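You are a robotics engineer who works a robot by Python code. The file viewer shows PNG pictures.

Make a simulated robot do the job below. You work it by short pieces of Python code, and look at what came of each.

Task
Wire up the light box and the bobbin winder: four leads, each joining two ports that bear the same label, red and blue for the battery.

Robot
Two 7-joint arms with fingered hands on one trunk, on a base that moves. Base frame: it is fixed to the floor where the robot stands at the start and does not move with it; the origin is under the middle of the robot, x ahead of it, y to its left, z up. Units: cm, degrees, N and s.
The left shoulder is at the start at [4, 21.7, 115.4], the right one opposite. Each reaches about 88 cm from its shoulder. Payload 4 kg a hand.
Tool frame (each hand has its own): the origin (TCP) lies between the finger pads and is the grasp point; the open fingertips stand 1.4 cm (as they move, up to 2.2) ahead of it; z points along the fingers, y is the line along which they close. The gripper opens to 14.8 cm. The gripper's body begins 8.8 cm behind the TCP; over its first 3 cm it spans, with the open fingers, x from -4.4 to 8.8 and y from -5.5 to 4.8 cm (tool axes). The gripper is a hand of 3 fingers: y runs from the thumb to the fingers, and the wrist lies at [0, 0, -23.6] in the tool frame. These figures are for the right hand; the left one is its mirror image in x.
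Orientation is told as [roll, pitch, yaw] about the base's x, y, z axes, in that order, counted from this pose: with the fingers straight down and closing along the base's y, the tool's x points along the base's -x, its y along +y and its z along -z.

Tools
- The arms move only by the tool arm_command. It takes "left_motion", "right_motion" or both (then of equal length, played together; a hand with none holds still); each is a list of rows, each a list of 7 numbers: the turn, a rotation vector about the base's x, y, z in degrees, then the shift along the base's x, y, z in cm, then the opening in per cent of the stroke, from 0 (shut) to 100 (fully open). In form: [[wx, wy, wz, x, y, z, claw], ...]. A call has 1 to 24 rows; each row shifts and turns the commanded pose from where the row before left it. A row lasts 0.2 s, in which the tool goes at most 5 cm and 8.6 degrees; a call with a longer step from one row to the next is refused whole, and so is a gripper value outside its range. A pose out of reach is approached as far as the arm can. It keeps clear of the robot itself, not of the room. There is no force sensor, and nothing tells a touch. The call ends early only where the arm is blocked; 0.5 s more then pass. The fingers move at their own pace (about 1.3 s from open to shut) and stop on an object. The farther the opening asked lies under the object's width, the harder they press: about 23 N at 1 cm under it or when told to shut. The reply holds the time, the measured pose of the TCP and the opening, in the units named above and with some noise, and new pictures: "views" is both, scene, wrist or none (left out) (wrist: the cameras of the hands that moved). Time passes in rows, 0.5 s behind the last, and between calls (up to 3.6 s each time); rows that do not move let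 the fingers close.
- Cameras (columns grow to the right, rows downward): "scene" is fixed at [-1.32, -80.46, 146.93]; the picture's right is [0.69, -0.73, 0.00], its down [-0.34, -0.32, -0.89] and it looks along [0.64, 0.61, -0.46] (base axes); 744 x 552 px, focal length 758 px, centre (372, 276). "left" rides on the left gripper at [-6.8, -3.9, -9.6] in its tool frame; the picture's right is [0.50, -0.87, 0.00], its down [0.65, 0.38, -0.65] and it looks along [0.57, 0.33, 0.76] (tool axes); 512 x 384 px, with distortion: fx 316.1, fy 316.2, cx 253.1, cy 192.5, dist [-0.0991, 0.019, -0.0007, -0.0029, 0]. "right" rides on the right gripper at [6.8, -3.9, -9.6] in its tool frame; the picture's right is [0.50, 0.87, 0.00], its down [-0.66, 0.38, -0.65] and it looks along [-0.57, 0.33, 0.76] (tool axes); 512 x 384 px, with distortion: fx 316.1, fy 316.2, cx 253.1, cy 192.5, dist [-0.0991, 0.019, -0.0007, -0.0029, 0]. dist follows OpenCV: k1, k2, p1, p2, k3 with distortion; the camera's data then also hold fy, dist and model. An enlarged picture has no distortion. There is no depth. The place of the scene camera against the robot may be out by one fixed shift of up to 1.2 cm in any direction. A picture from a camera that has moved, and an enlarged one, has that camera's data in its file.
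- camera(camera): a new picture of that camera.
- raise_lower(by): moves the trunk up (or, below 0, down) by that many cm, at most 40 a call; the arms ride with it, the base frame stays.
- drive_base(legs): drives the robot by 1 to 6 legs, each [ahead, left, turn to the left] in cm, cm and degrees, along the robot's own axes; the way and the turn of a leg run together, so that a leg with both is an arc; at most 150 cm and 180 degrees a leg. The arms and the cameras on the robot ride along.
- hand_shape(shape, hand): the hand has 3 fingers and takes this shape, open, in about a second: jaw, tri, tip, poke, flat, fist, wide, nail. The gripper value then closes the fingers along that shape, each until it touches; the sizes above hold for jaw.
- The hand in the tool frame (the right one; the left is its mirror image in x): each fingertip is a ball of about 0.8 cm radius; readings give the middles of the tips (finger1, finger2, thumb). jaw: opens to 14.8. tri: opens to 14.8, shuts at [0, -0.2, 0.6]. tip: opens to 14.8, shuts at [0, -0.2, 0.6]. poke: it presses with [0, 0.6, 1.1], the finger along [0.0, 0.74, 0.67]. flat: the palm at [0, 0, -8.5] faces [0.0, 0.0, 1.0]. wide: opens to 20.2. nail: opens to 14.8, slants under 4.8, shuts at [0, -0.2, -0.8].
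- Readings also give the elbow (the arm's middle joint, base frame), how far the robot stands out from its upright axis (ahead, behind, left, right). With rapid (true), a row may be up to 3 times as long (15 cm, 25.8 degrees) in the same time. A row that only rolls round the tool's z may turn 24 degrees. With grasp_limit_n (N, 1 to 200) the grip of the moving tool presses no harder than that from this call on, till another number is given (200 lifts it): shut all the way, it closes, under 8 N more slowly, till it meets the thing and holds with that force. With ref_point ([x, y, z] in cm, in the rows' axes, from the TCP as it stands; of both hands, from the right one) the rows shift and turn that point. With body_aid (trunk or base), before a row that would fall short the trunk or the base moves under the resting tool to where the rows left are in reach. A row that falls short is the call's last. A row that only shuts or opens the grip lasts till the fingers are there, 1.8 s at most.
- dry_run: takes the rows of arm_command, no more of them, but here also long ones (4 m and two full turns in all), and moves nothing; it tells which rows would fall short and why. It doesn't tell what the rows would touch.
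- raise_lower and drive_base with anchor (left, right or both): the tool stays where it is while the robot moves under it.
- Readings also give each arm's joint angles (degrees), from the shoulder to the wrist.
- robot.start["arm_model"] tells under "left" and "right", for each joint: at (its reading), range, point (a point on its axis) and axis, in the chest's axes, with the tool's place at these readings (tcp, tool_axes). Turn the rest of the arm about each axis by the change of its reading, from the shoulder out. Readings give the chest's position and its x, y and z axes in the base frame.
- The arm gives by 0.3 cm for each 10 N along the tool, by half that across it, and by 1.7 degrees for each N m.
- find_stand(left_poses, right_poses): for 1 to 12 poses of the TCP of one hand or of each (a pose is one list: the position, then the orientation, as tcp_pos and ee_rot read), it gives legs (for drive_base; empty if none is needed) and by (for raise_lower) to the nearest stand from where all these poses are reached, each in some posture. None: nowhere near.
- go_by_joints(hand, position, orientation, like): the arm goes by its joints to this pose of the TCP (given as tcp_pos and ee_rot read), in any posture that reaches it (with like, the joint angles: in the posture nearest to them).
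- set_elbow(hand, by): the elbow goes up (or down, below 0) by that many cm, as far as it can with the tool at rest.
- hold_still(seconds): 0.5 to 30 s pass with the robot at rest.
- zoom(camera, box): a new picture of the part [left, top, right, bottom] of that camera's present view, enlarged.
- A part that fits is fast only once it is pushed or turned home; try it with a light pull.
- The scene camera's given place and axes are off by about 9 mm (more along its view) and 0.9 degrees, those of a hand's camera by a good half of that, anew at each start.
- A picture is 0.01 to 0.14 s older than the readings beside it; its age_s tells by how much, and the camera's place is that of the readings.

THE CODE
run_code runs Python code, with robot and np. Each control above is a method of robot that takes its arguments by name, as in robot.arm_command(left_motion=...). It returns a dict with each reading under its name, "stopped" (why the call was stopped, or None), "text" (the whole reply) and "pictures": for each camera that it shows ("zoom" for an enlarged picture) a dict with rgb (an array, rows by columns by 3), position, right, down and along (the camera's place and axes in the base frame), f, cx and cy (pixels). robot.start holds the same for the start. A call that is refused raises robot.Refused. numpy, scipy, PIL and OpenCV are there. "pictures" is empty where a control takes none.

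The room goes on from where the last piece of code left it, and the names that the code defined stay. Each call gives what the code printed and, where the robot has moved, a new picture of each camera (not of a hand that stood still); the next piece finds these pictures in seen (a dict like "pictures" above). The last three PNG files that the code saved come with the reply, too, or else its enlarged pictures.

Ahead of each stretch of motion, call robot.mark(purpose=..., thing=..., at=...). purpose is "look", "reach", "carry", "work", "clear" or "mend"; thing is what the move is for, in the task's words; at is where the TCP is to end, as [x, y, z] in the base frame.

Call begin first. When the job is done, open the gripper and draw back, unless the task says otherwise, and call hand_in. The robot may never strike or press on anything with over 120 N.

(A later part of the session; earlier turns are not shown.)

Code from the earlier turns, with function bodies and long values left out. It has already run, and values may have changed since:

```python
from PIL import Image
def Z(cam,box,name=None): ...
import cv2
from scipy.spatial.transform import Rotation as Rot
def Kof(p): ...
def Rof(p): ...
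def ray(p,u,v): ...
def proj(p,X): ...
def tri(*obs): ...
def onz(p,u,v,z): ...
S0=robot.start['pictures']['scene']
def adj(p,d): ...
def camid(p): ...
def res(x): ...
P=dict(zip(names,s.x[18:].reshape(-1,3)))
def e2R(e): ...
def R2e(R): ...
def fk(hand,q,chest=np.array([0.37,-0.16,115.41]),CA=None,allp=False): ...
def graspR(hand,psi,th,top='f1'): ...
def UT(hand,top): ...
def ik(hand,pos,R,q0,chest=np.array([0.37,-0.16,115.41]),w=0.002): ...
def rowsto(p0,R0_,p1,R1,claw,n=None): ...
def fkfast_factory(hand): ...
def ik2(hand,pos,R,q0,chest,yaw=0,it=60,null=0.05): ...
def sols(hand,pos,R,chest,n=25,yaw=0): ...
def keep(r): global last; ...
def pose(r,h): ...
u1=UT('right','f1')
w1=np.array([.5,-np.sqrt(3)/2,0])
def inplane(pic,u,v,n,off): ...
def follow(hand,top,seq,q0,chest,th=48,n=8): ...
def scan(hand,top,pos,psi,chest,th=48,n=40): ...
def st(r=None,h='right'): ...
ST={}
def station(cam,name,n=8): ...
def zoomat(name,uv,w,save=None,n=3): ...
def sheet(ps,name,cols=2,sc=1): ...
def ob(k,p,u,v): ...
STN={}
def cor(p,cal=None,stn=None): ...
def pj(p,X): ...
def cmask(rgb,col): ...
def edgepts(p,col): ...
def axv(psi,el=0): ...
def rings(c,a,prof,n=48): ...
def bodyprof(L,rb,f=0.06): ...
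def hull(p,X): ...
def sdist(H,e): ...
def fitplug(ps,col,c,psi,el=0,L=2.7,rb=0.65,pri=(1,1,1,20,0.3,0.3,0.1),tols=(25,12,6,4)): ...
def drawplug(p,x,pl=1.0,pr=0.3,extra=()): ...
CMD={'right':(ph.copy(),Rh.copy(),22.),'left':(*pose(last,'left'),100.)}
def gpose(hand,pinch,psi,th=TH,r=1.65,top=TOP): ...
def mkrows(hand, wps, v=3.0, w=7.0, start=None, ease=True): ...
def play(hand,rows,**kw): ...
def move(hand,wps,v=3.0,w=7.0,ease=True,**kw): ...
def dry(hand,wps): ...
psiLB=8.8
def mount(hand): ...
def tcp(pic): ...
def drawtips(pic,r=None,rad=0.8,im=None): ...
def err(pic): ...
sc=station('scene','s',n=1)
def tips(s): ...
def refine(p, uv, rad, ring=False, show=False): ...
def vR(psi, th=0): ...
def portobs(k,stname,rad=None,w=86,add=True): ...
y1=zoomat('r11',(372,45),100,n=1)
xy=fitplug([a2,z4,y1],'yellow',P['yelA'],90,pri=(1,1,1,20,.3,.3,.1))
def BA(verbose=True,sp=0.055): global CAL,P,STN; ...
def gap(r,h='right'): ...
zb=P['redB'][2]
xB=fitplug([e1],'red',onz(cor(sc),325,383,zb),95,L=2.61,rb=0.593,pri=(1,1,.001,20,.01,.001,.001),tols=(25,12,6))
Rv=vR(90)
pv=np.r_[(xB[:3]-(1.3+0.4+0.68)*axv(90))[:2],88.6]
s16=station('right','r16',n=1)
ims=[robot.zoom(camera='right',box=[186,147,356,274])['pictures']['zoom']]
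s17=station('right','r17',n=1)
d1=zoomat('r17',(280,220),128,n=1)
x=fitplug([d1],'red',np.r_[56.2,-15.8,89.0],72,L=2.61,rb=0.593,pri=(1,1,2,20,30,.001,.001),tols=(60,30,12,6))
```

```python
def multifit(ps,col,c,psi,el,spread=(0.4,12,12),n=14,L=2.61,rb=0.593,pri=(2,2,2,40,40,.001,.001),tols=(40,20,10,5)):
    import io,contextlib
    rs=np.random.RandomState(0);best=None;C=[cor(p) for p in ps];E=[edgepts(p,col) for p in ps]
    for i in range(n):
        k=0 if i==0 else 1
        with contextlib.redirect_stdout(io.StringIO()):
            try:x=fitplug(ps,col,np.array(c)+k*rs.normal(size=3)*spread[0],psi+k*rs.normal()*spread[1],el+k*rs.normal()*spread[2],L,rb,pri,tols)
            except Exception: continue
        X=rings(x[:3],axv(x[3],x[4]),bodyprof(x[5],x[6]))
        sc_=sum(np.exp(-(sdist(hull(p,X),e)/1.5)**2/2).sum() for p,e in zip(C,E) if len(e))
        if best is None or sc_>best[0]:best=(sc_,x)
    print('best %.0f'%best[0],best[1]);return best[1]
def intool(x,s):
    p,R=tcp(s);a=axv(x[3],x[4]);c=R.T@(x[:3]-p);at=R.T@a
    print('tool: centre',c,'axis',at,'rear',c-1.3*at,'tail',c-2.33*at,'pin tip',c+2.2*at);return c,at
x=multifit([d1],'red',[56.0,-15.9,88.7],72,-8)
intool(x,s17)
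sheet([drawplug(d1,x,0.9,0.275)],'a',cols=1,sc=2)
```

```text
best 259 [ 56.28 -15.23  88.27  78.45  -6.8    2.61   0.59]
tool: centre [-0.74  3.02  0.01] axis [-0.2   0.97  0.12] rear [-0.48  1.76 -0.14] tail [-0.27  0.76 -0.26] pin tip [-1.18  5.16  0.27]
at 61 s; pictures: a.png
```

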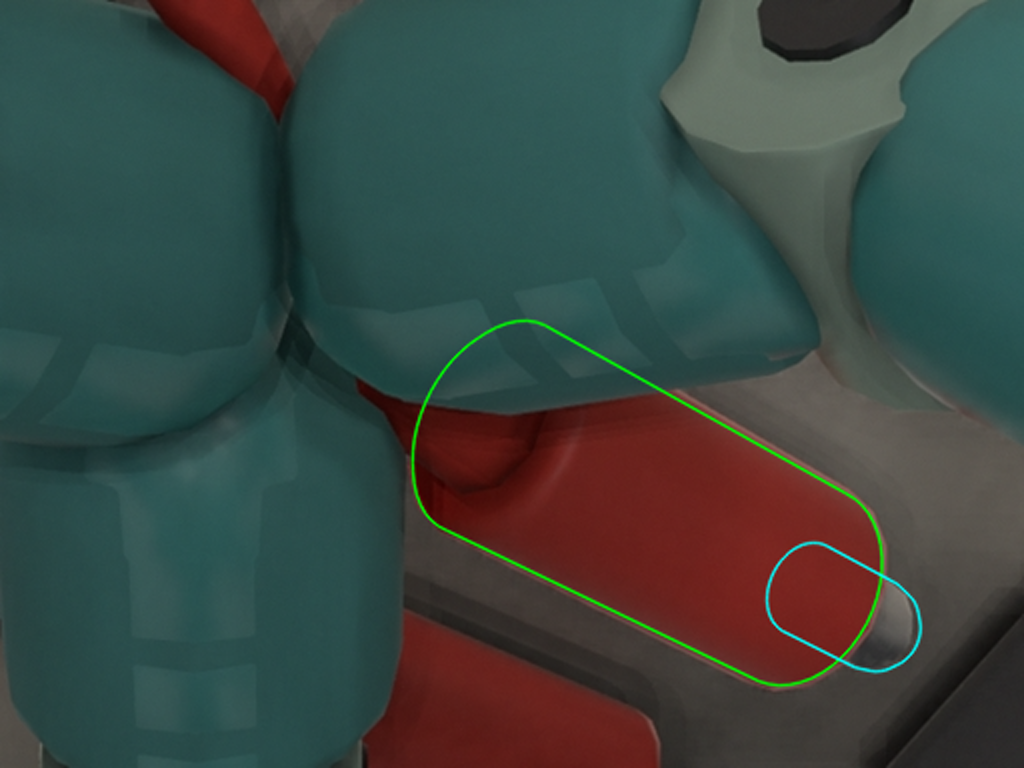

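```python
def cmask(rgb,col):
    f=cv2.GaussianBlur(rgb,(0,0),0.7).astype(float)+4;r,g,b=f[...,0],f[...,1],f[...,2];s=r+g+b
    if col=='red': return (r-(g+b)/2)/s*3/0.45
    if col=='yellow': return ((r+g)/2-b)/s*3/0.45
    if col=='blue': return (b-r)/s*3/0.35
    if col=='teal': return ((g+b)/2-r)/s*3/0.3
def edgepts(p,col):
    m=cv2.resize(cmask(p['rgb'],col).astype(np.float32),None,fx=2,fy=2,interpolation=cv2.INTER_LINEAR)
    f=cv2.GaussianBlur(p['rgb'],(0,0),1).astype(float);teal=(cmask(p['rgb'],'teal')>0.8)&(f[...,1]>=f[...,2]*0.9)
    if col=='blue': m[cv2.resize(teal.astype(np.uint8),None,fx=2,fy=2)>0]=0
    cs,_=cv2.findContours((m>1).astype(np.uint8),cv2.RETR_LIST,cv2.CHAIN_APPROX_NONE)
    cs=[c[:,0] for c in cs if len(c)>60]
    if not cs: return np.zeros((0,2))
    e=(np.concatenate(cs)[::3]+.5)/2-.5
    t=cv2.dilate(teal.astype(np.uint8),np.ones((11,11),np.uint8))
    H,W=t.shape;i=np.int32(np.round(e)).clip(0,[W-1,H-1]);ok=(t[i[:,1],i[:,0]]==0)&(i[:,0]>2)&(i[:,1]>2)&(i[:,0]<W-3)&(i[:,1]<H-3)
    return e[ok]
for n,c_ in(('r12',[56.76,-15.3,zb]),('r16',[55.59,-15.7,zb])):
    fitplug([ST[n]],'red',c_,89.5,L=2.61,rb=0.6,pri=(1,1,.001,20,.01,.3,.1),tols=(4,3,2))
fitplug([y1],'yellow',np.r_[xy[:2],zb],94,L=2.61,rb=0.6,pri=(1,1,.001,20,.01,.3,.1),tols=(20,10,5))
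r=keep(robot.hold_still(seconds=1.0));gap(r)
s18=station('right','r18',n=1);err(s18)
d2=zoomat('r18',(295,238),86,n=2)
x=multifit([d2],'red',x[:3],x[3],x[4],L=2.62,rb=0.6,n=6)
intool(x,s18)
sheet([drawplug(d2,x,0.9,0.275)],'a',cols=1,sc=2)
```

```text
plug [ 56.76 -15.32  86.56] psi 88.2 el -0.0 L 2.62 r 0.623 n [90] rms 0.27
plug [ 55.58 -15.72  86.56] psi 90.3 el -0.0 L 2.62 r 0.607 n [67] rms 0.19
plug [ 50.13 -14.4   86.56] psi 94.2 el -0.0 L 2.64 r 0.622 n [578] rms 1.30
t 62.2 w 0.0 [[0.99, 0.74, -0.76], [-0.77, 0.41, -0.88], [-0.01, -0.52, -0.79]] gaps f1f2 1.79 f1t 1.61 f2t 1.20 z 88.48
r18 pos [ 48.71 -22.24  98.13] sd [0. 0. 0.] rot sd [0. 0. 0.]
tcp [ 55.48 -18.3   88.52] -cmd [-0.16 -0.13  0.02] [-0.    0.12  0.12]
best 390 [ 55.99 -15.47  88.75  75.91  -9.38   2.62   0.6 ]
tool: centre [-0.51  2.83 -0.24] axis [-0.24  0.96  0.16] rear [-0.19  1.59 -0.45] tail [ 0.06  0.61 -0.62] pin tip [-1.04  4.94  0.12]
at 62 s; pictures: scene, a.png
```

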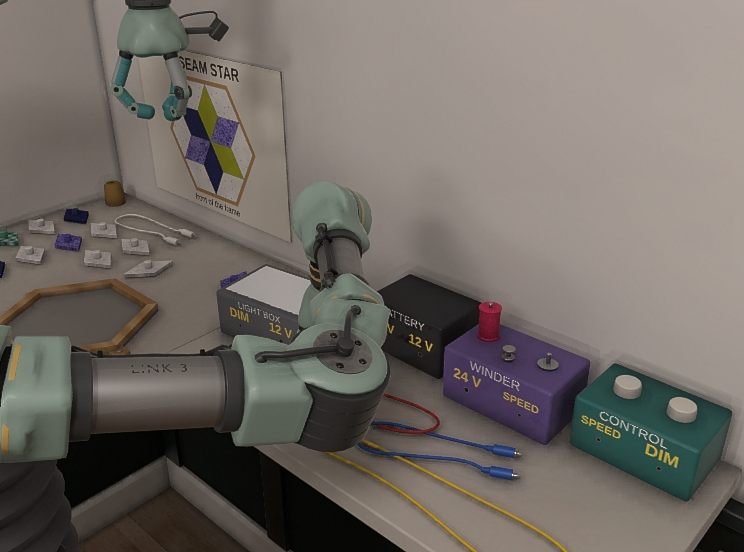

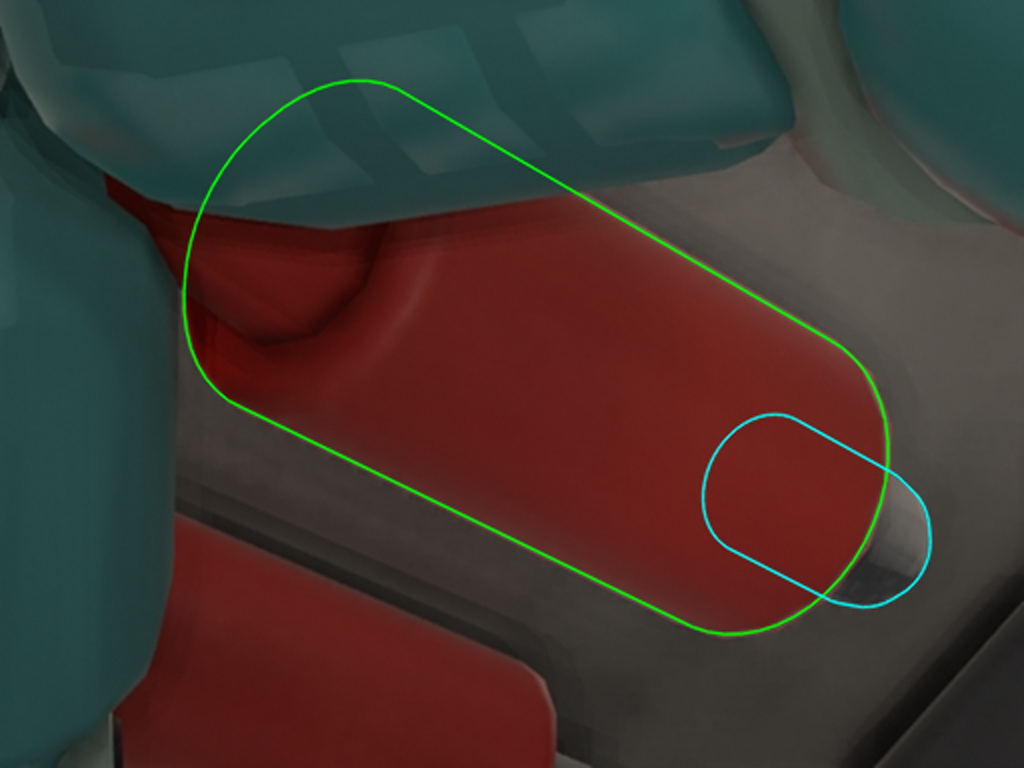

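```python
p,R=tcp(s18);q=cor(s18)
for n,uv,off in(('DIP',(321,171),0.85),('PIP',(421,207),0.9)):
    X=inplane(q,*uv,w1,off);print(n,X@u1,X[2])
ZT=85.97
# boxes: front-right-bottom corner frame: (face point, psi, y extents from that point (right,left), depth, top)
BOX={'LB':(P['LB_12'][:2],8.8,-4.4,12.4,11.0,93.6),'B':(P['B_12'][:2],0.8,-3.6,10.6,10.5,93.6),'W':(P['W_24'][:2],1.9,-12.2,4.2,11,93.6),'C':(np.array([67.7,-50.1]),0.8,-11.3,3.8,10,93.6)}
def boxd(X):
    X=np.atleast_2d(X);out={}
    for k,(c,psi,y0,y1,d,top) in BOX.items():
        h=axv(psi)[:2];l=np.array([-h[1],h[0]]);a=(X[:,:2]-c)@h;b=(X[:,:2]-c)@l
        e=np.c_[np.maximum(-a,a-d),np.maximum(y0-b,b-y1),X[:,2]-top]
        out[k]=np.linalg.norm(np.maximum(e,0),axis=1)+np.minimum(e.max(1),0)
    out['wall']=77.2-X[:,0]
    out['spool']=np.linalg.norm(np.c_[np.maximum(np.linalg.norm(X[:,:2]-[70.8,-31.5],axis=1)-1.5,0),np.maximum(X[:,2]-98.8,0)],axis=1)
    return out
def handsph(hand,r):
    S=[]
    for f in('f1','f2','th'):
        u=UT(hand,f);J=np.array([[r,-0.8],[r+2.07,-1.2],[r+4.3,-4.2],[3.8,-9.3]])
        for a,b in zip(J[:-1],J[1:]):
            for t in(0,.5): S.append([*(u*(a[0]+t*(b[0]-a[0]))+[0,0,a[1]+t*(b[1]-a[1])]),1.05 if f!='th' else 1.25])
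    m=mount(hand)[0];S+=[[*m*[1.1,1.1,1.08],1.9],[0,0,-11.5,4.9],[0,0,-17,3.5],[0,0,-24,6]]
    return np.array(S)
def clear(hand,wps,r=1.1,plug=None):
    rows=mkrows(hand,wps,v=0.7,w=3,ease=False);p,R,_=CMD[hand];S=handsph(hand,r)
    if plug is not None: S=np.r_[S,[[*(plug[0]+t*plug[1]),rr] for t,rr in((-1,.6),(0,.6),(.9,.6),(1.9,.3))]]
    best={}
    for i,x_ in enumerate(rows):
        p=p+x_[3:6];R=Rot.from_rotvec(np.radians(x_[:3])).as_matrix()@R
        for k,d in boxd(p+S[:,:3]@R.T).items():
            d=d-S[:,3];j=d.argmin()
            if k not in best or d[j]<best[k][0]:best[k]=(round(float(d[j]),2),int(j),round((i+1)/len(rows),2))
    print({k:v for k,v in best.items() if v[0]<3})
# check box model against the first scene picture
im=cv2.resize(S0['rgb'],None,fx=2,fy=2,interpolation=cv2.INTER_CUBIC);S0['cam']='scene';S0['st']='s0';q=cor(S0)
for k,(c,psi,y0,y1,d,top) in BOX.items():
    h=axv(psi);l=np.array([-h[1],h[0],0]);c=np.r_[c,0]
    for z_ in(ZT,top): cv2.polylines(im,[np.int32(2*pj(q,np.array([c+a*h+b*l+[0,0,z_] for a,b in((0,y0),(0,y1),(d,y1),(d,y0))])))],True,(0,255,0),1)
Image.fromarray(im[480:1040,400:]).save('a.png')
PL=intool(x,s18)
def aim(hand,port,psi,gapd,PL,R,plen=2.2):
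    tip=PL[0]+plen*PL[1];return np.array(port)-gapd*axv(psi)-R@tip
Ri=vR(psiLB+9,10);print(Ri@PL[1],axv(psiLB))
pi_=aim('right',P['LB_12'],psiLB,1.3,PL,Ri);print(pi_)
wp=[(np.array([52,-17,89.5]),vR(72,3),0),(np.array([49,-12.5,89.5]),vR(42,7),0),(pi_,Ri,0)]
clear('right',wp,plug=PL);clear('right',wp+[(pi_+2.2*axv(psiLB),Ri,0)]);dry('right',wp)
```

```text
DIP 3.2765011888113165 -1.3251314970551222
PIP 5.288068044385192 -4.066740158076529
tool: centre [-0.51  2.83 -0.24] axis [-0.24  0.96  0.16] rear [-0.19  1.59 -0.45] tail [ 0.06  0.61 -0.62] pin tip [-1.04  4.94  0.12]
[1.   0.07 0.01] [0.99 0.15 0.  ]
[49.81 -6.75 88.24]
{'LB': (1.3, 25, 1.0)}
{'LB': (0.4, 10, 1.0)}
every row is in reach
right fingertips at the last pose, as now bent (base frame): [[50.1, -5.7, 89.1], [50.3, -7.5, 89.2], [49.2, -7.0, 88.9]]
at 62 s; pictures: scene, a.png
```

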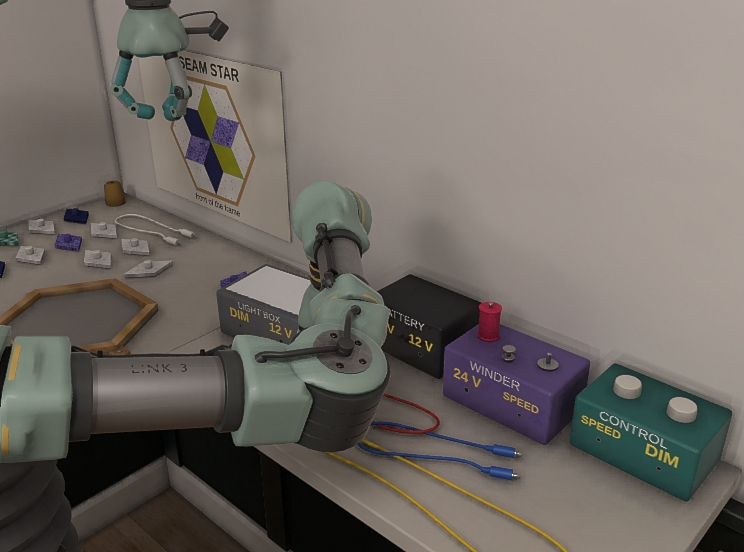

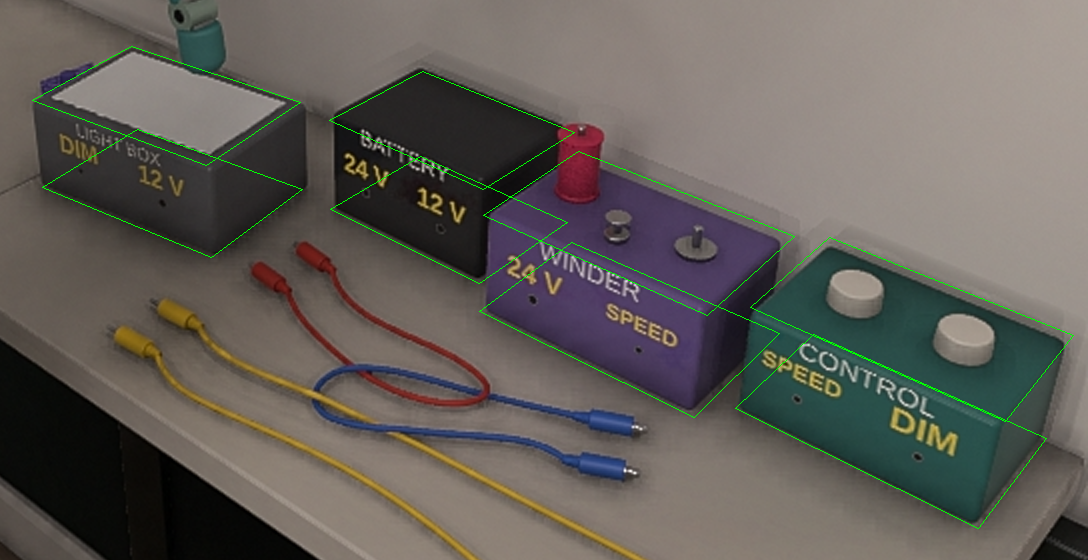

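```python
robot.mark(purpose='carry',thing='red lead plug',at=pi_.round(1).tolist())
move('right',wp,v=2.0,w=6);gap(last)
s19=station('right','r19',n=1);err(s19)
p,R=tcp(s19);a=R@PL[1]
d2=zoomat('r19',(310,235),100,n=2)
x=multifit([d2],'red',p+R@PL[0],np.degrees(np.arctan2(a[1],a[0])),np.degrees(np.arcsin(a[2])),L=2.62,rb=0.6,n=6)
PL=intool(x,s19)
sheet([drawplug(d2,x,0.9,0.275,[P['LB_12']])],'a',cols=1,sc=2)
```

```text
t 65.7 stopped None [49.79, -6.76, 88.36] [10.3, -0.1, -72.2] w 0.0 [[0.99, 0.74, -0.76], [-0.77, 0.41, -0.88], [-0.01, -0.52, -0.79]] q [79.9, 25.8, -83.0, 107.1, 108.1, -109.9, 97.5] el [37.63, -34.92, 109.58] chest [0.53, -0.01, 115.33]
  meas-cmd [-0.02 -0.01  0.12] [-0.   -0.32  0.  ]
t 65.7 w 0.0 [[0.99, 0.74, -0.76], [-0.77, 0.41, -0.88], [-0.01, -0.52, -0.79]] gaps f1f2 1.79 f1t 1.61 f2t 1.20 z 88.36
r19 pos [42.36 -2.02 96.96] sd [0. 0. 0.] rot sd [0. 0. 0.]
tcp [49.76 -6.78 88.22] -cmd [-0.05 -0.03 -0.02] [ 0.03 -0.28  0.13]
best 295 [52.59 -6.5  88.77  1.68 -3.98  2.62  0.6 ]
tool: centre [-0.6   2.83 -0.05] axis [-0.28  0.93  0.24] rear [-0.24  1.62 -0.36] tail [ 0.05  0.66 -0.61] pin tip [-1.21  4.88  0.48]
at 66 s; pictures: scene, right, a.png
```

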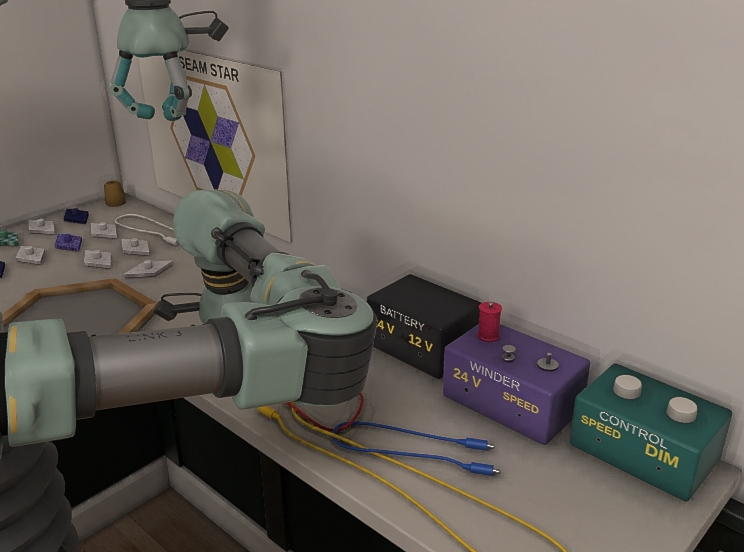

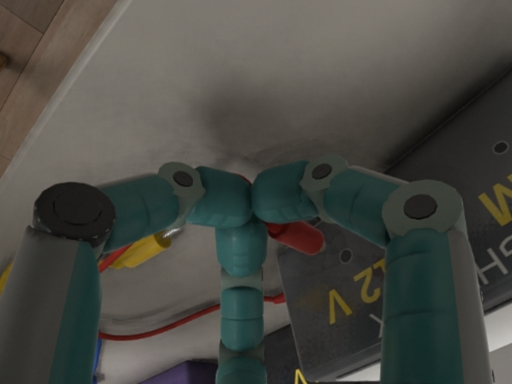

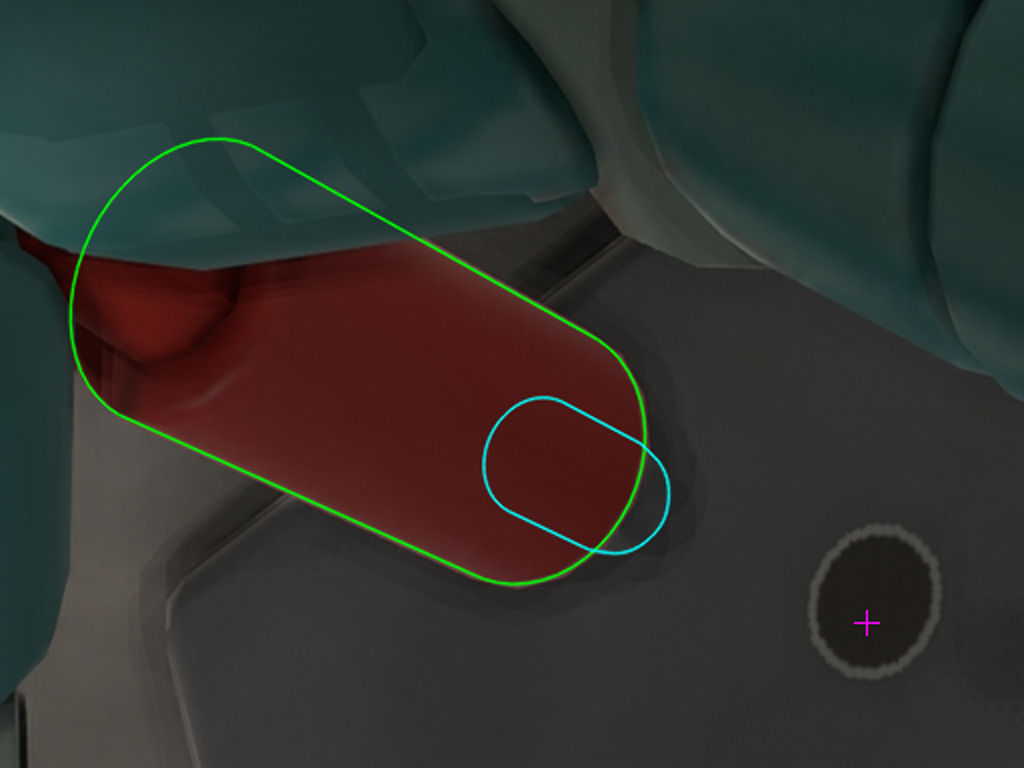

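```python
c,ax=refine(d2,(438,301),33);print(c,ax);ob('LB_12',d2,*c)
s_=ST['r14']
for k in('LB_12','LB_DIM'):
    uv=pj(cor(s_),P[k]);c,ax=refine(s_,uv,4.5);print(k,uv,c,ax)
    if np.linalg.norm(c-uv)<3:ob(k,s_,*c)
BA(['LB_12','LB_DIM'])
def rel(pic,x,port,psi,plen=2.2):
    h=axv(psi);l=np.array([-h[1],h[0],0]);a=axv(x[3],x[4]);d=x[:3]+plen*a-port
    print('tip rel port: ahead %.2f left %.2f up %.2f | yaw %.1f pitch %.1f'%(d@h,d@l,d[2],x[3]-psi,x[4]));return np.array([d@h,d@l,d[2]])
def ttcp(pic):
    # tool pose with the station correction
    q=cor(pic,cal={pic['cam']:np.zeros(6)});return tcp(q)
def intool(x,s):
    p,R=ttcp(s);a=axv(x[3],x[4]);c=R.T@(x[:3]-p);at=R.T@a
    print('tool: centre',c,'axis',at,'tail',c-2.33*at,'pin tip',c+2.2*at);return c,at
x=fitplug([d2],'red',x[:3],x[3],x[4],L=2.62,rb=0.6,pri=(2,2,2,40,40,.001,.001),tols=(20,10,5))
PL=intool(x,s19);rel(d2,x,P['LB_12'],psiLB);print(ttcp(s19)[0],CMD['right'][0])
Ri=vR(psiLB+13,14);print(Ri@PL[1])
pi_=aim('right',P['LB_12'],psiLB,0.35,PL,Ri);print(pi_)
clear('right',[(pi_,Ri,0),(pi_+1.25*axv(psiLB),Ri,0)])
```

```text
[436.77 300.26] (56.394962310791016, 68.23477935791016)
LB_12 [340.82 167.66] [340.97 165.65] (5.8930134773254395, 10.001465797424316)
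LB_DIM [442.18  54.56] [441.17  54.23] (5.51998233795166, 10.055657386779785)
cost 14.2 n 94
scene [-0.8  -0.59 -0.04 -0.29  0.45 -0.28] +- [0.31 0.3  0.31 0.16 0.17 0.19]
right [ 0.34 -0.58  0.17 -0.11  0.23 -0.07] +- [0.07 0.06 0.13 0.11 0.12 0.18]
left [ 0.28 -0.04  0.09 -0.01 -0.2  -0.14] +- [0.32 0.25 0.31 0.29 0.32 0.3 ]
LB_DIM [54.86  1.92 88.89] +- [0.1  0.1  0.11]
LB_12 [56.09 -6.   88.9 ] +- [0.06 0.06 0.08]
plug [52.61 -6.53 88.78] psi 1.7 el -4.0 L 2.62 r 0.600 n [305] rms 0.39
tool: centre [-0.63  2.84 -0.03] axis [-0.28  0.93  0.24] tail [ 0.02  0.67 -0.59] pin tip [-1.24  4.88  0.5 ]
tip rel port: ahead -1.34 left -0.26 up -0.28 | yaw -7.1 pitch -4.0
[49.77 -6.79 88.24] [49.81 -6.75 88.24]
[ 1.    0.1  -0.01]
[50.77 -6.71 88.2 ]
{'LB': (0.41, 10, 1.0)}
at 66 s; pictures: none, as the robot has not moved
```

```python
def look(hand,name,col,k,psi,plen=2.2,pl=0.9,pr=0.275,w=100,show=True):
    global PL,xl
    s=station(hand,name,n=1);p,R=tcp(s);a=R@PL[1];c=p+R@PL[0]
    d=zoomat(name,pj(cor(s),c+0.7*a),w,n=2)
    xl=multifit([d],col,c,np.degrees(np.arctan2(a[1],a[0])),np.degrees(np.arcsin(a[2])),L=2.62,rb=0.6,n=4,spread=(.2,6,6))
    PL=intool(xl,s);e=rel(d,xl,P[k],psi,plen);err(s)
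    if show: sheet([drawplug(d,xl,pl,pr,[P[k]])],'a',cols=1,sc=2)
    return d,e
move('right',[(pi_,Ri,0)],v=0.5,w=2);gap(last)
d,e=look('right','r20','red','LB_12',psiLB)
```

```text
t 67.3 stopped None [50.87, -6.68, 88.14] [14.0, 0.1, -68.2] w 0.0 [[0.99, 0.74, -0.76], [-0.77, 0.41, -0.88], [0.06, -0.42, -0.81]] q [77.7, 27.0, -80.9, 108.4, 103.2, -108.1, 92.2] el [37.18, -35.62, 108.76] chest [0.53, -0.03, 115.33]
  meas-cmd [ 0.1   0.03 -0.06] [0.09 0.04 0.  ]
t 67.3 w 0.0 [[0.99, 0.74, -0.76], [-0.77, 0.41, -0.88], [0.06, -0.42, -0.81]] gaps f1f2 1.79 f1t 1.49 f2t 1.18 z 88.14
r20 pos [42.51 -2.82 96.64] sd [0. 0. 0.] rot sd [0. 0. 0.]
best 277 [53.45 -6.44 88.92  4.41 -1.91  2.62  0.6 ]
tool: centre [-0.64  2.77  0.01] axis [-0.3   0.92  0.26] tail [ 0.05  0.63 -0.61] pin tip [-1.29  4.79  0.58]
tip rel port: ahead -0.48 left -0.21 up -0.06 | yaw -4.4 pitch -1.9
tcp [50.71 -6.85 88.26] -cmd [-0.06 -0.14  0.05] [ 0.17  0.05 -0.1 ]
at 67 s; pictures: scene, right, a.png
```

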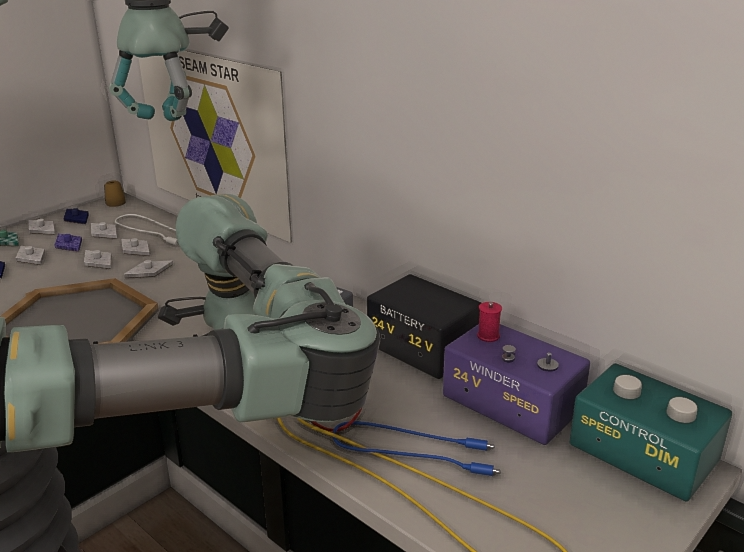

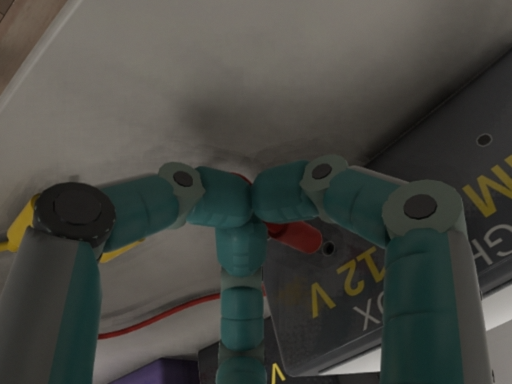

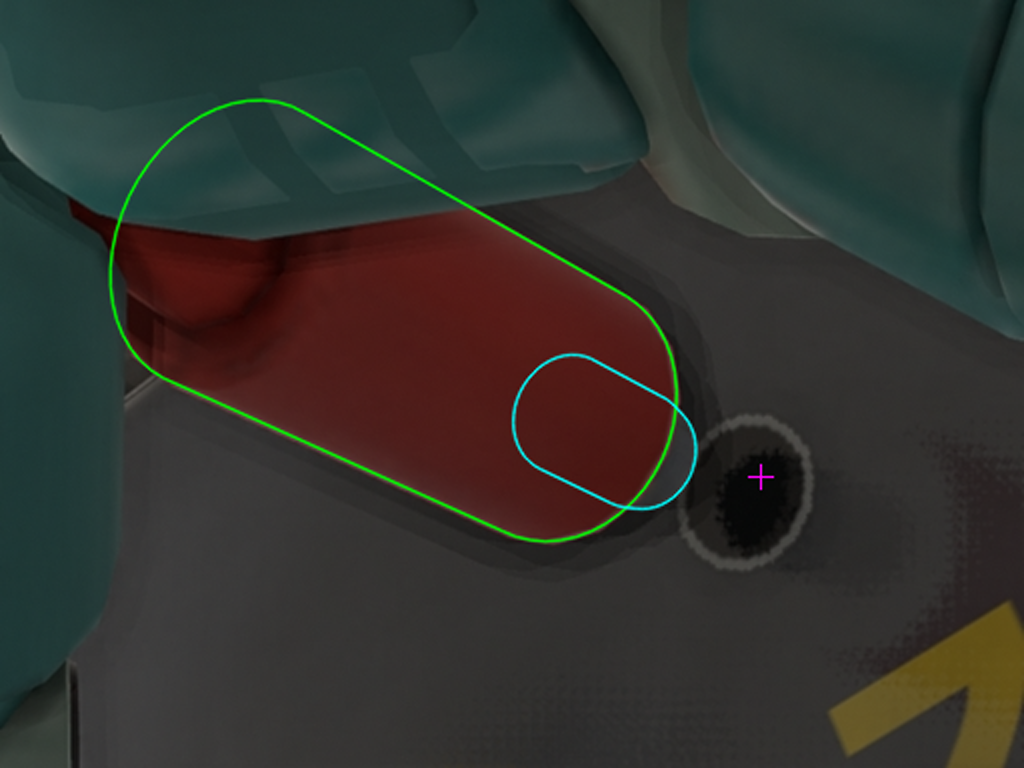

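```python
def anchor(d,k,uv,rad=None,ref=True):
    STN.pop(d['st'],None);q=cor(d)
    if ref:
        uv,ax=refine(d,uv,rad or 0.29*d['f']/np.linalg.norm(P[k]-q['position']))
    o,dr=ray(q,*uv);v=P[k]-o;sh=v-dr*(v@dr);STN[d['st']]=np.r_[sh,0,0,0];print('anchor',np.round(uv,1),sh);return sh
sh=anchor(d,'LB_12',(372.5,246.5));xl[:3]+=sh
e=rel(d,xl,P['LB_12'],psiLB);print(ttcp(d)[0]-CMD['right'][0])
```

```text
anchor [371.9 245.5] [ 0.01  0.1  -0.03]
tip rel port: ahead -0.46 left -0.11 up -0.09 | yaw -4.4 pitch -1.9
[-0.05 -0.04  0.02]
at 67 s; pictures: none, as the robot has not moved
```

```python
def hl(psi): h=axv(psi);return h,np.array([-h[1],h[0],0]),np.array([0,0,1.])
def step(hand,psi,L,**kw):
    h,l,u=hl(psi);return play(hand,[[0,0,0,*map(float,a*h+b*l+c*u),CMD[hand][2]] for a,b,c in L],**kw)
robot.mark(purpose='work',thing='red lead plug into light box 12 V',at=(pi_+1.4*axv(psiLB)).round(1).tolist())
step('right',psiLB,[(0.2,0.11,0.11),(0.2,0,0),(0.3,0,0),(0.3,0,0)]);gap(last)
d,e=look('right','r21','red','LB_12',psiLB)
```

```text
t 68.8 stopped None [51.41, -6.26, 88.24] [13.8, 0.3, -68.1] w 0.0 [[0.89, 0.56, -0.69], [-0.81, 0.33, -0.92], [-0.06, -0.51, -0.72]] q [77.8, 26.1, -80.6, 106.1, 103.3, -107.7, 90.5] el [37.58, -35.15, 108.73] chest [0.45, 0.04, 115.35]
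  meas-cmd [-0.33  0.18 -0.07] [0.2 0.3 0.1]
t 68.8 w 0.0 [[0.89, 0.56, -0.69], [-0.81, 0.33, -0.92], [-0.06, -0.51, -0.72]] gaps f1f2 1.73 f1t 1.43 f2t 1.14 z 88.24
r21 pos [43.2  -2.45 96.75] sd [0. 0. 0.] rot sd [0. 0. 0.]
best 229 [53.68 -6.2  88.91  1.53 -4.95  2.62  0.6 ]
tool: centre [-0.64  2.29 -0.03] axis [-0.35  0.89  0.31] tail [ 0.17  0.23 -0.75] pin tip [-1.4   4.24  0.64]
tip rel port: ahead -0.24 left -0.11 up -0.18 | yaw -7.3 pitch -5.0
tcp [51.39 -6.44 88.33] -cmd [-0.36  0.01  0.02] [0.24 0.25 0.1 ]
at 69 s; pictures: scene, right, a.png
```

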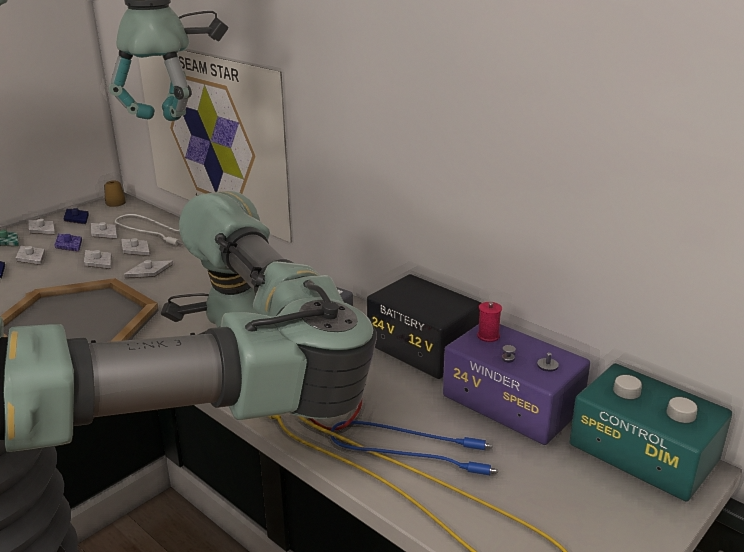

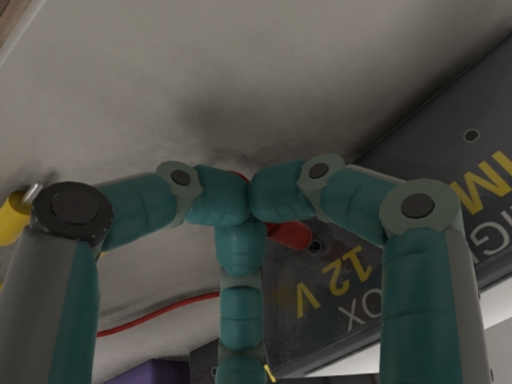

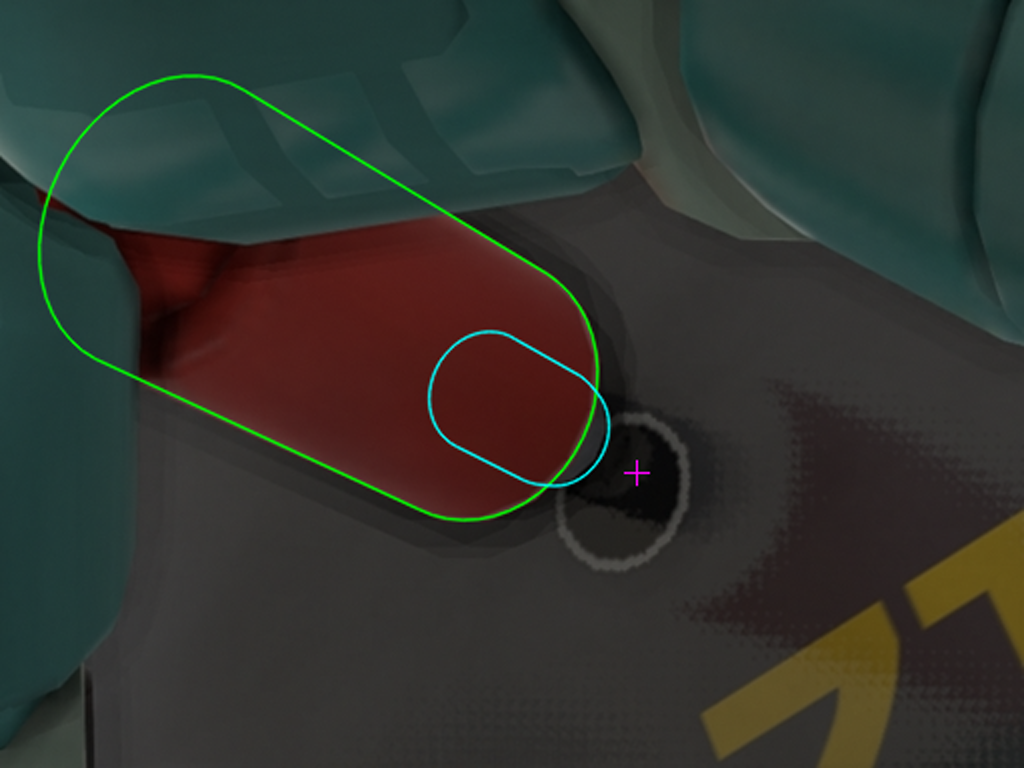

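```python
def bright(p,g=2.2):
    q=dict(p);q['rgb']=np.clip(p['rgb'].astype(float)*g,0,255).astype(np.uint8);return q
d3=zoomat('r21',(305,243),50,n=6)
sh=anchor(d,'LB_12',(311,246));xl[:3]+=sh;e=rel(d,xl,P['LB_12'],psiLB)
sheet([bright(d3),drawplug(bright(d3),xl,0.9,.275,[P['LB_12']])],'a',sc=1.6)
```

```text
anchor [310.4 246.6] [ 0.    0.11 -0.06]
tip rel port: ahead -0.22 left -0.01 up -0.24 | yaw -7.3 pitch -5.0
at 69 s; pictures: a.png
```

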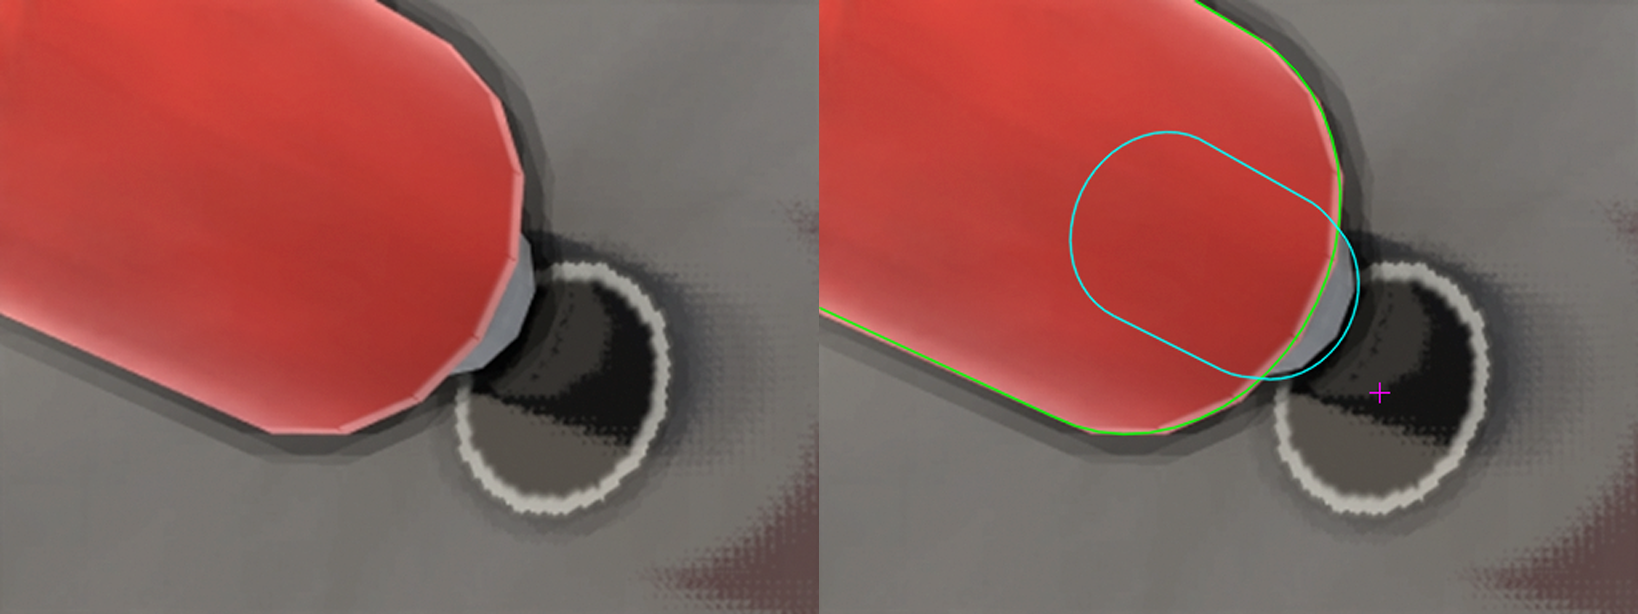

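```python
robot.mark(purpose='mend',thing='red lead plug into light box 12 V',at=(CMD['right'][0]-0.7*axv(psiLB)).round(1).tolist())
step('right',psiLB,[(-0.4,0,0),(-0.25,0.05,0.35)]);gap(last)
robot.mark(purpose='look',thing='light box 12 V port',at=CMD['right'][0].round(1).tolist())
r=keep(robot.set_elbow(hand='right',by=16));st(r)
d,e=look('right','r22','red','LB_12',psiLB,show=False)
e1=zoomat('s',pj(cor(sc),P['LB_12']-1.5*axv(psiLB)),100,n=4)
sheet([drawplug(bright(d),xl,.9,.275,[P['LB_12']]),drawplug(bright(e1,1.6),xl,.9,.275,[P['LB_12']])],'a',sc=1.3)
```

```text
t 69.9 stopped None [51.05, -6.47, 88.76] [14.0, 0.2, -68.2] w 0.0 [[0.91, 0.71, -0.7], [-0.84, 0.4, -0.87], [-0.06, -0.51, -0.72]] q [78.4, 26.6, -80.9, 107.6, 103.7, -108.1, 91.9] el [37.44, -35.18, 109.01] chest [0.65, -0.04, 115.21]
  meas-cmd [-0.04  0.02  0.1 ] [0.19 0.07 0.  ]
t 69.9 w 0.0 [[0.91, 0.71, -0.7], [-0.84, 0.4, -0.87], [-0.06, -0.51, -0.72]] gaps f1f2 1.79 f1t 1.56 f2t 1.21 z 88.76
t 71.8 stopped None [51.05, -6.46, 88.76] [14.0, 0.2, -68.2] w 0.0 [[0.91, 0.71, -0.7], [-0.84, 0.4, -0.87], [-0.06, -0.51, -0.72]] q [108.7, 20.4, -123.3, 107.5, 102.3, -62.3, 82.5] el [37.87, -31.88, 124.81] chest [0.62, 0.02, 115.38]
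r22 pos [42.91 -2.68 96.93] sd [0. 0. 0.] rot sd [0. 0. 0.]
best 256 [53.74 -6.28 89.15  4.65 -4.55  2.62  0.6 ]
tool: centre [-0.59  2.66  0.03] axis [-0.29  0.91  0.31] tail [ 0.09  0.55 -0.68] pin tip [-1.24  4.65  0.71]
tip rel port: ahead -0.18 left -0.08 up 0.07 | yaw -4.1 pitch -4.6
tcp [51.12 -6.69 88.54] -cmd [ 0.02 -0.2  -0.12] [ 0.16  0.08 -0.01]
at 72 s; pictures: scene, right, a.png
```

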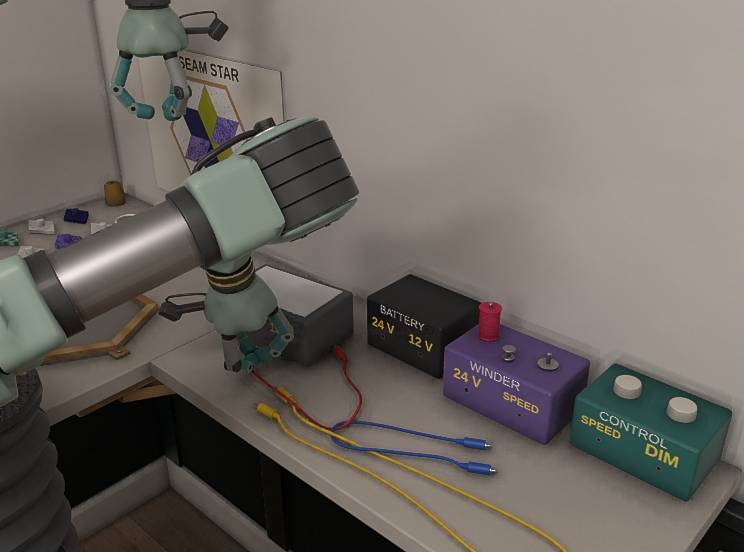

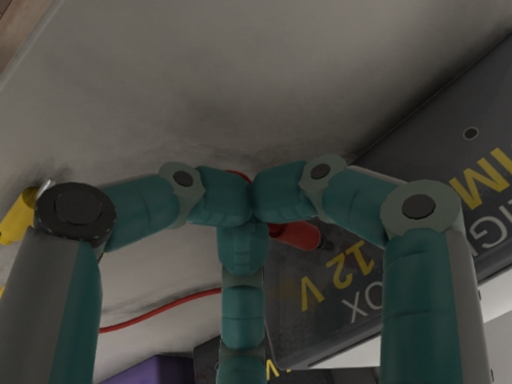

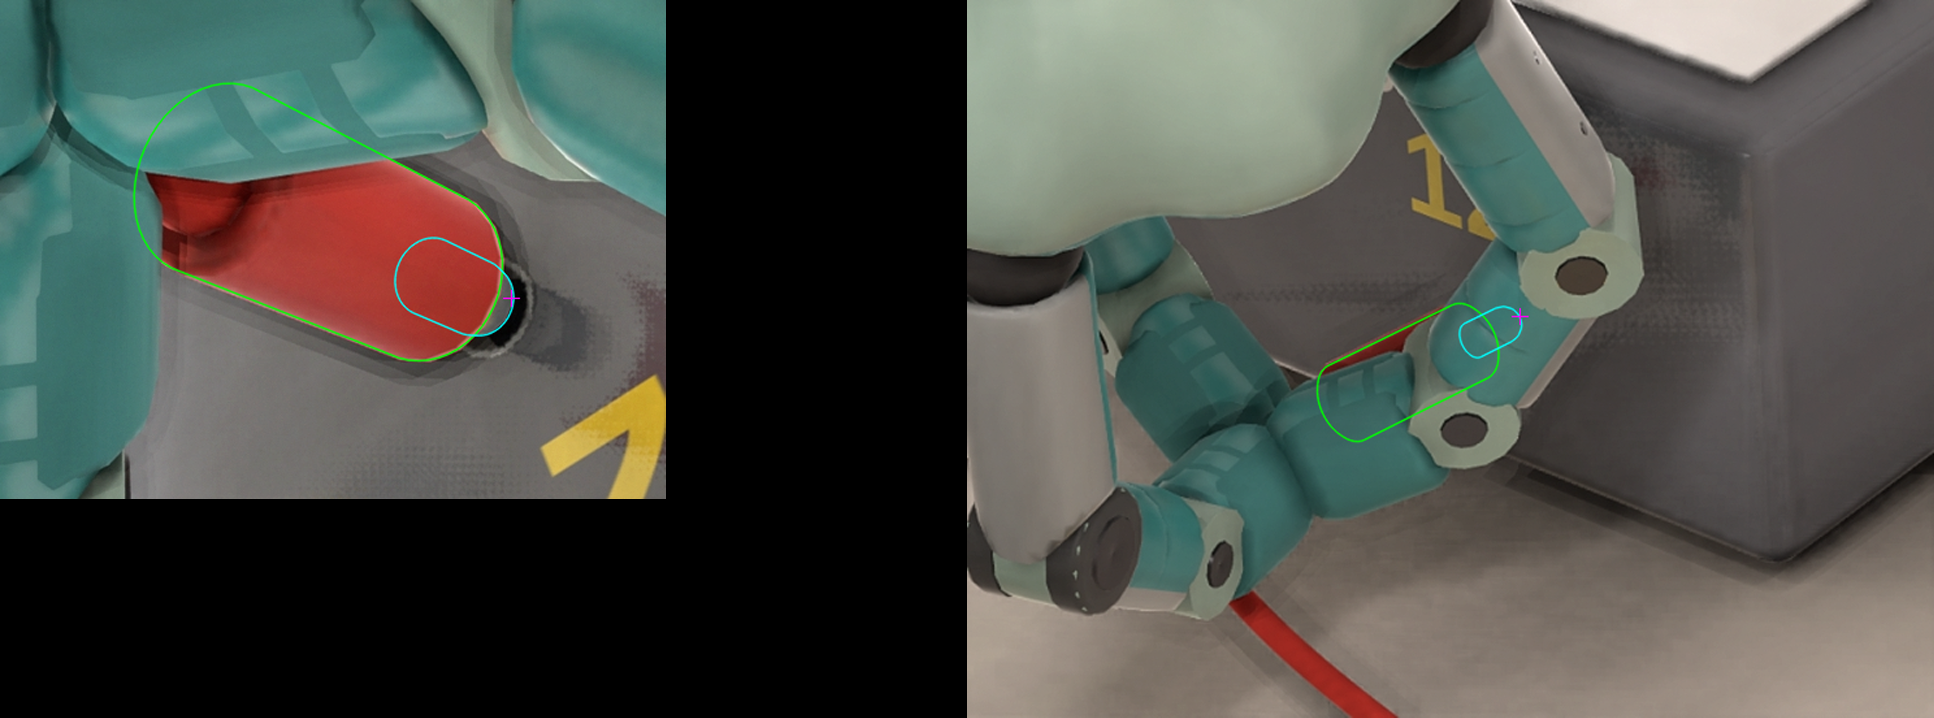

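```python
z,c,im=portobs('LB_DIM','r22')
d3=zoomat('r22',(310,240),60,n=6)
sheet([bright({'rgb':im}),bright(d3)],'a',sc=1.6)
```

```text
LB_DIM pred [288.19 197.92] found [259.45 218.32] [51.6 70.7]
at 72 s; pictures: a.png
```

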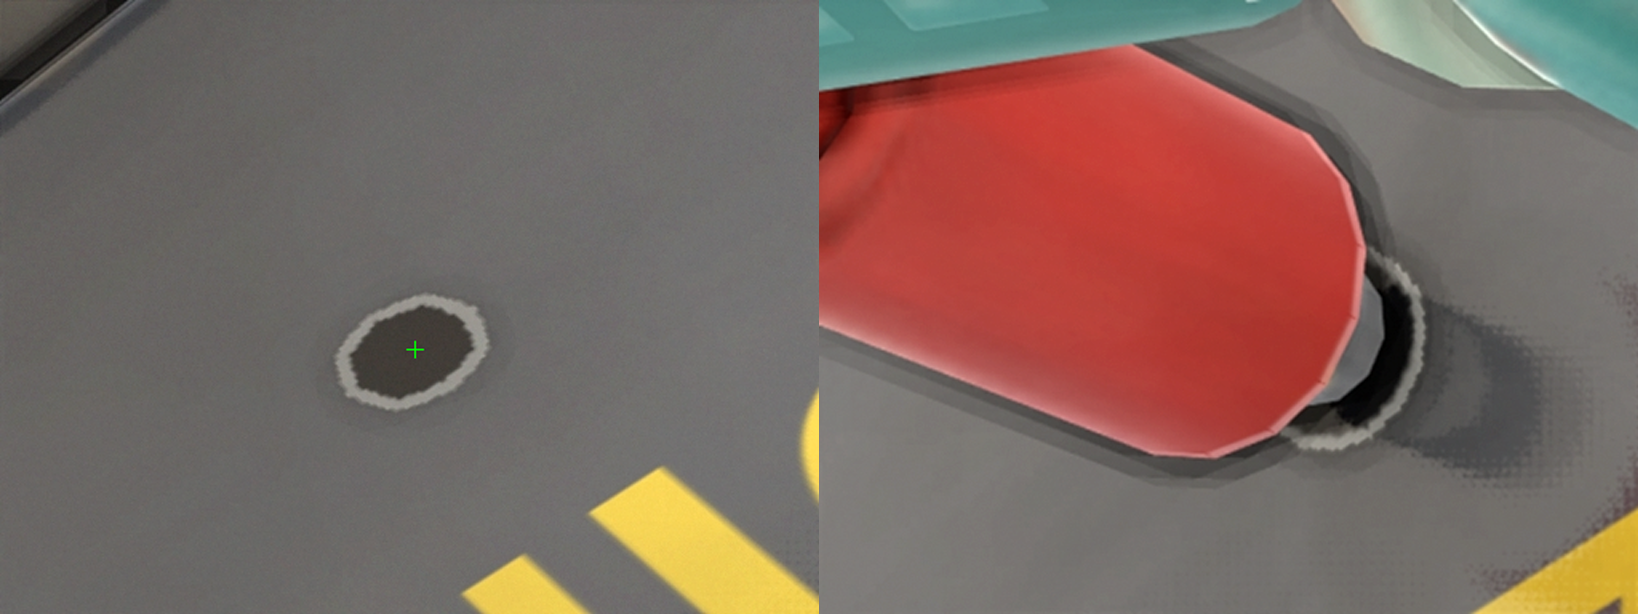

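```python
ob('LB_DIM',z,*c);ob('LB_12',d3,322.5,216)
for n in('r19','r20','r21'):
    s_=ST[n]
    for k in('LB_DIM',)+(('LB_12',) if n=='r20' else ()):
        uv=pj(cor(s_),P[k]);c_,ax=refine(s_,uv,5.5);print(n,k,uv,c_,np.round(ax,1))
        if np.linalg.norm(c_-uv)<4:ob(k,s_,*c_)
BA(['LB_12','LB_DIM'],sp=0.08);print({k:STN[k] for k in('r19','r20','r21','r22')})
for rb_,pr_ in((0.6,.001),(0.6,.1)):
    x=fitplug([d,e1],'red',xl[:3]+STN['r22'][:3],xl[3],xl[4],L=2.62,rb=rb_,pri=(2,2,2,40,40,.02,pr_),tols=(20,10,6));rel(d,x,P['LB_12'],psiLB)
x1=fitplug([d],'red',x[:3],x[3],x[4],L=2.62,rb=.6,pri=(2,2,2,40,40,.001,.001),tols=(20,10,6));rel(d,x1,P['LB_12'],psiLB)
sheet([drawplug(bright(d),x,.9,.275,[P['LB_12']]),drawplug(bright(e1,1.6),x,.9,.275,[P['LB_12'],P['LBtopwhite_fr']])],'a',sc=1.3)
```

```text
r19 LB_DIM [500.55 146.68] [500.2 147.4] [ 9.6 13.6]
r20 LB_DIM [483.58 139.  ] [483.78 139.58] [ 9.5 13.2]
r20 LB_12 [328.38 248.44] [327.41 247.69] [11.9 13.1]
r21 LB_DIM [471.03 135.19] [471.17 135.22] [ 9.7 13.4]
cost 16.0 n 106
scene [-0.73 -0.59 -0.07 -0.3   0.48 -0.26] +- [0.32 0.31 0.34 0.17 0.17 0.2 ]
right [ 0.35 -0.59  0.14 -0.06  0.23 -0.01] +- [0.09 0.07 0.13 0.12 0.14 0.18]
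left [ 0.28 -0.02  0.1   0.01 -0.21 -0.12] +- [0.32 0.26 0.32 0.29 0.33 0.3 ]
LB_DIM [54.8   1.84 88.98] +- [0.11 0.09 0.09]
LB_12 [56.06 -6.03 88.94] +- [0.07 0.07 0.08]
{'r19': array([ 0.  , -0.06,  0.03,  0.01, -0.  , -0.01]), 'r20': array([ 0.03,  0.03, -0.  , -0.  , -0.  ,  0.  ]), 'r21': array([-0.01,  0.01, -0.  , -0.  ,  0.  ,  0.  ]), 'r22': array([-0.01,  0.13,  0.04, -0.  , -0.  ,  0.01])}
plug [53.84 -6.18 89.13] psi 5.1 el -4.4 L 2.62 r 0.601 n [271, 68] rms 0.96
tip rel port: ahead -0.03 left 0.05 up 0.02 | yaw -3.7 pitch -4.4
plug [53.86 -6.18 89.12] psi 4.6 el -4.6 L 2.62 r 0.607 n [271, 68] rms 0.85
tip rel port: ahead -0.01 left 0.03 up 0.00 | yaw -4.2 pitch -4.6
plug [53.71 -6.13 89.21] psi 4.7 el -4.5 L 2.62 r 0.600 n [271] rms 0.55
tip rel port: ahead -0.15 left 0.10 up 0.09 | yaw -4.1 pitch -4.5
at 72 s; pictures: a.png
```

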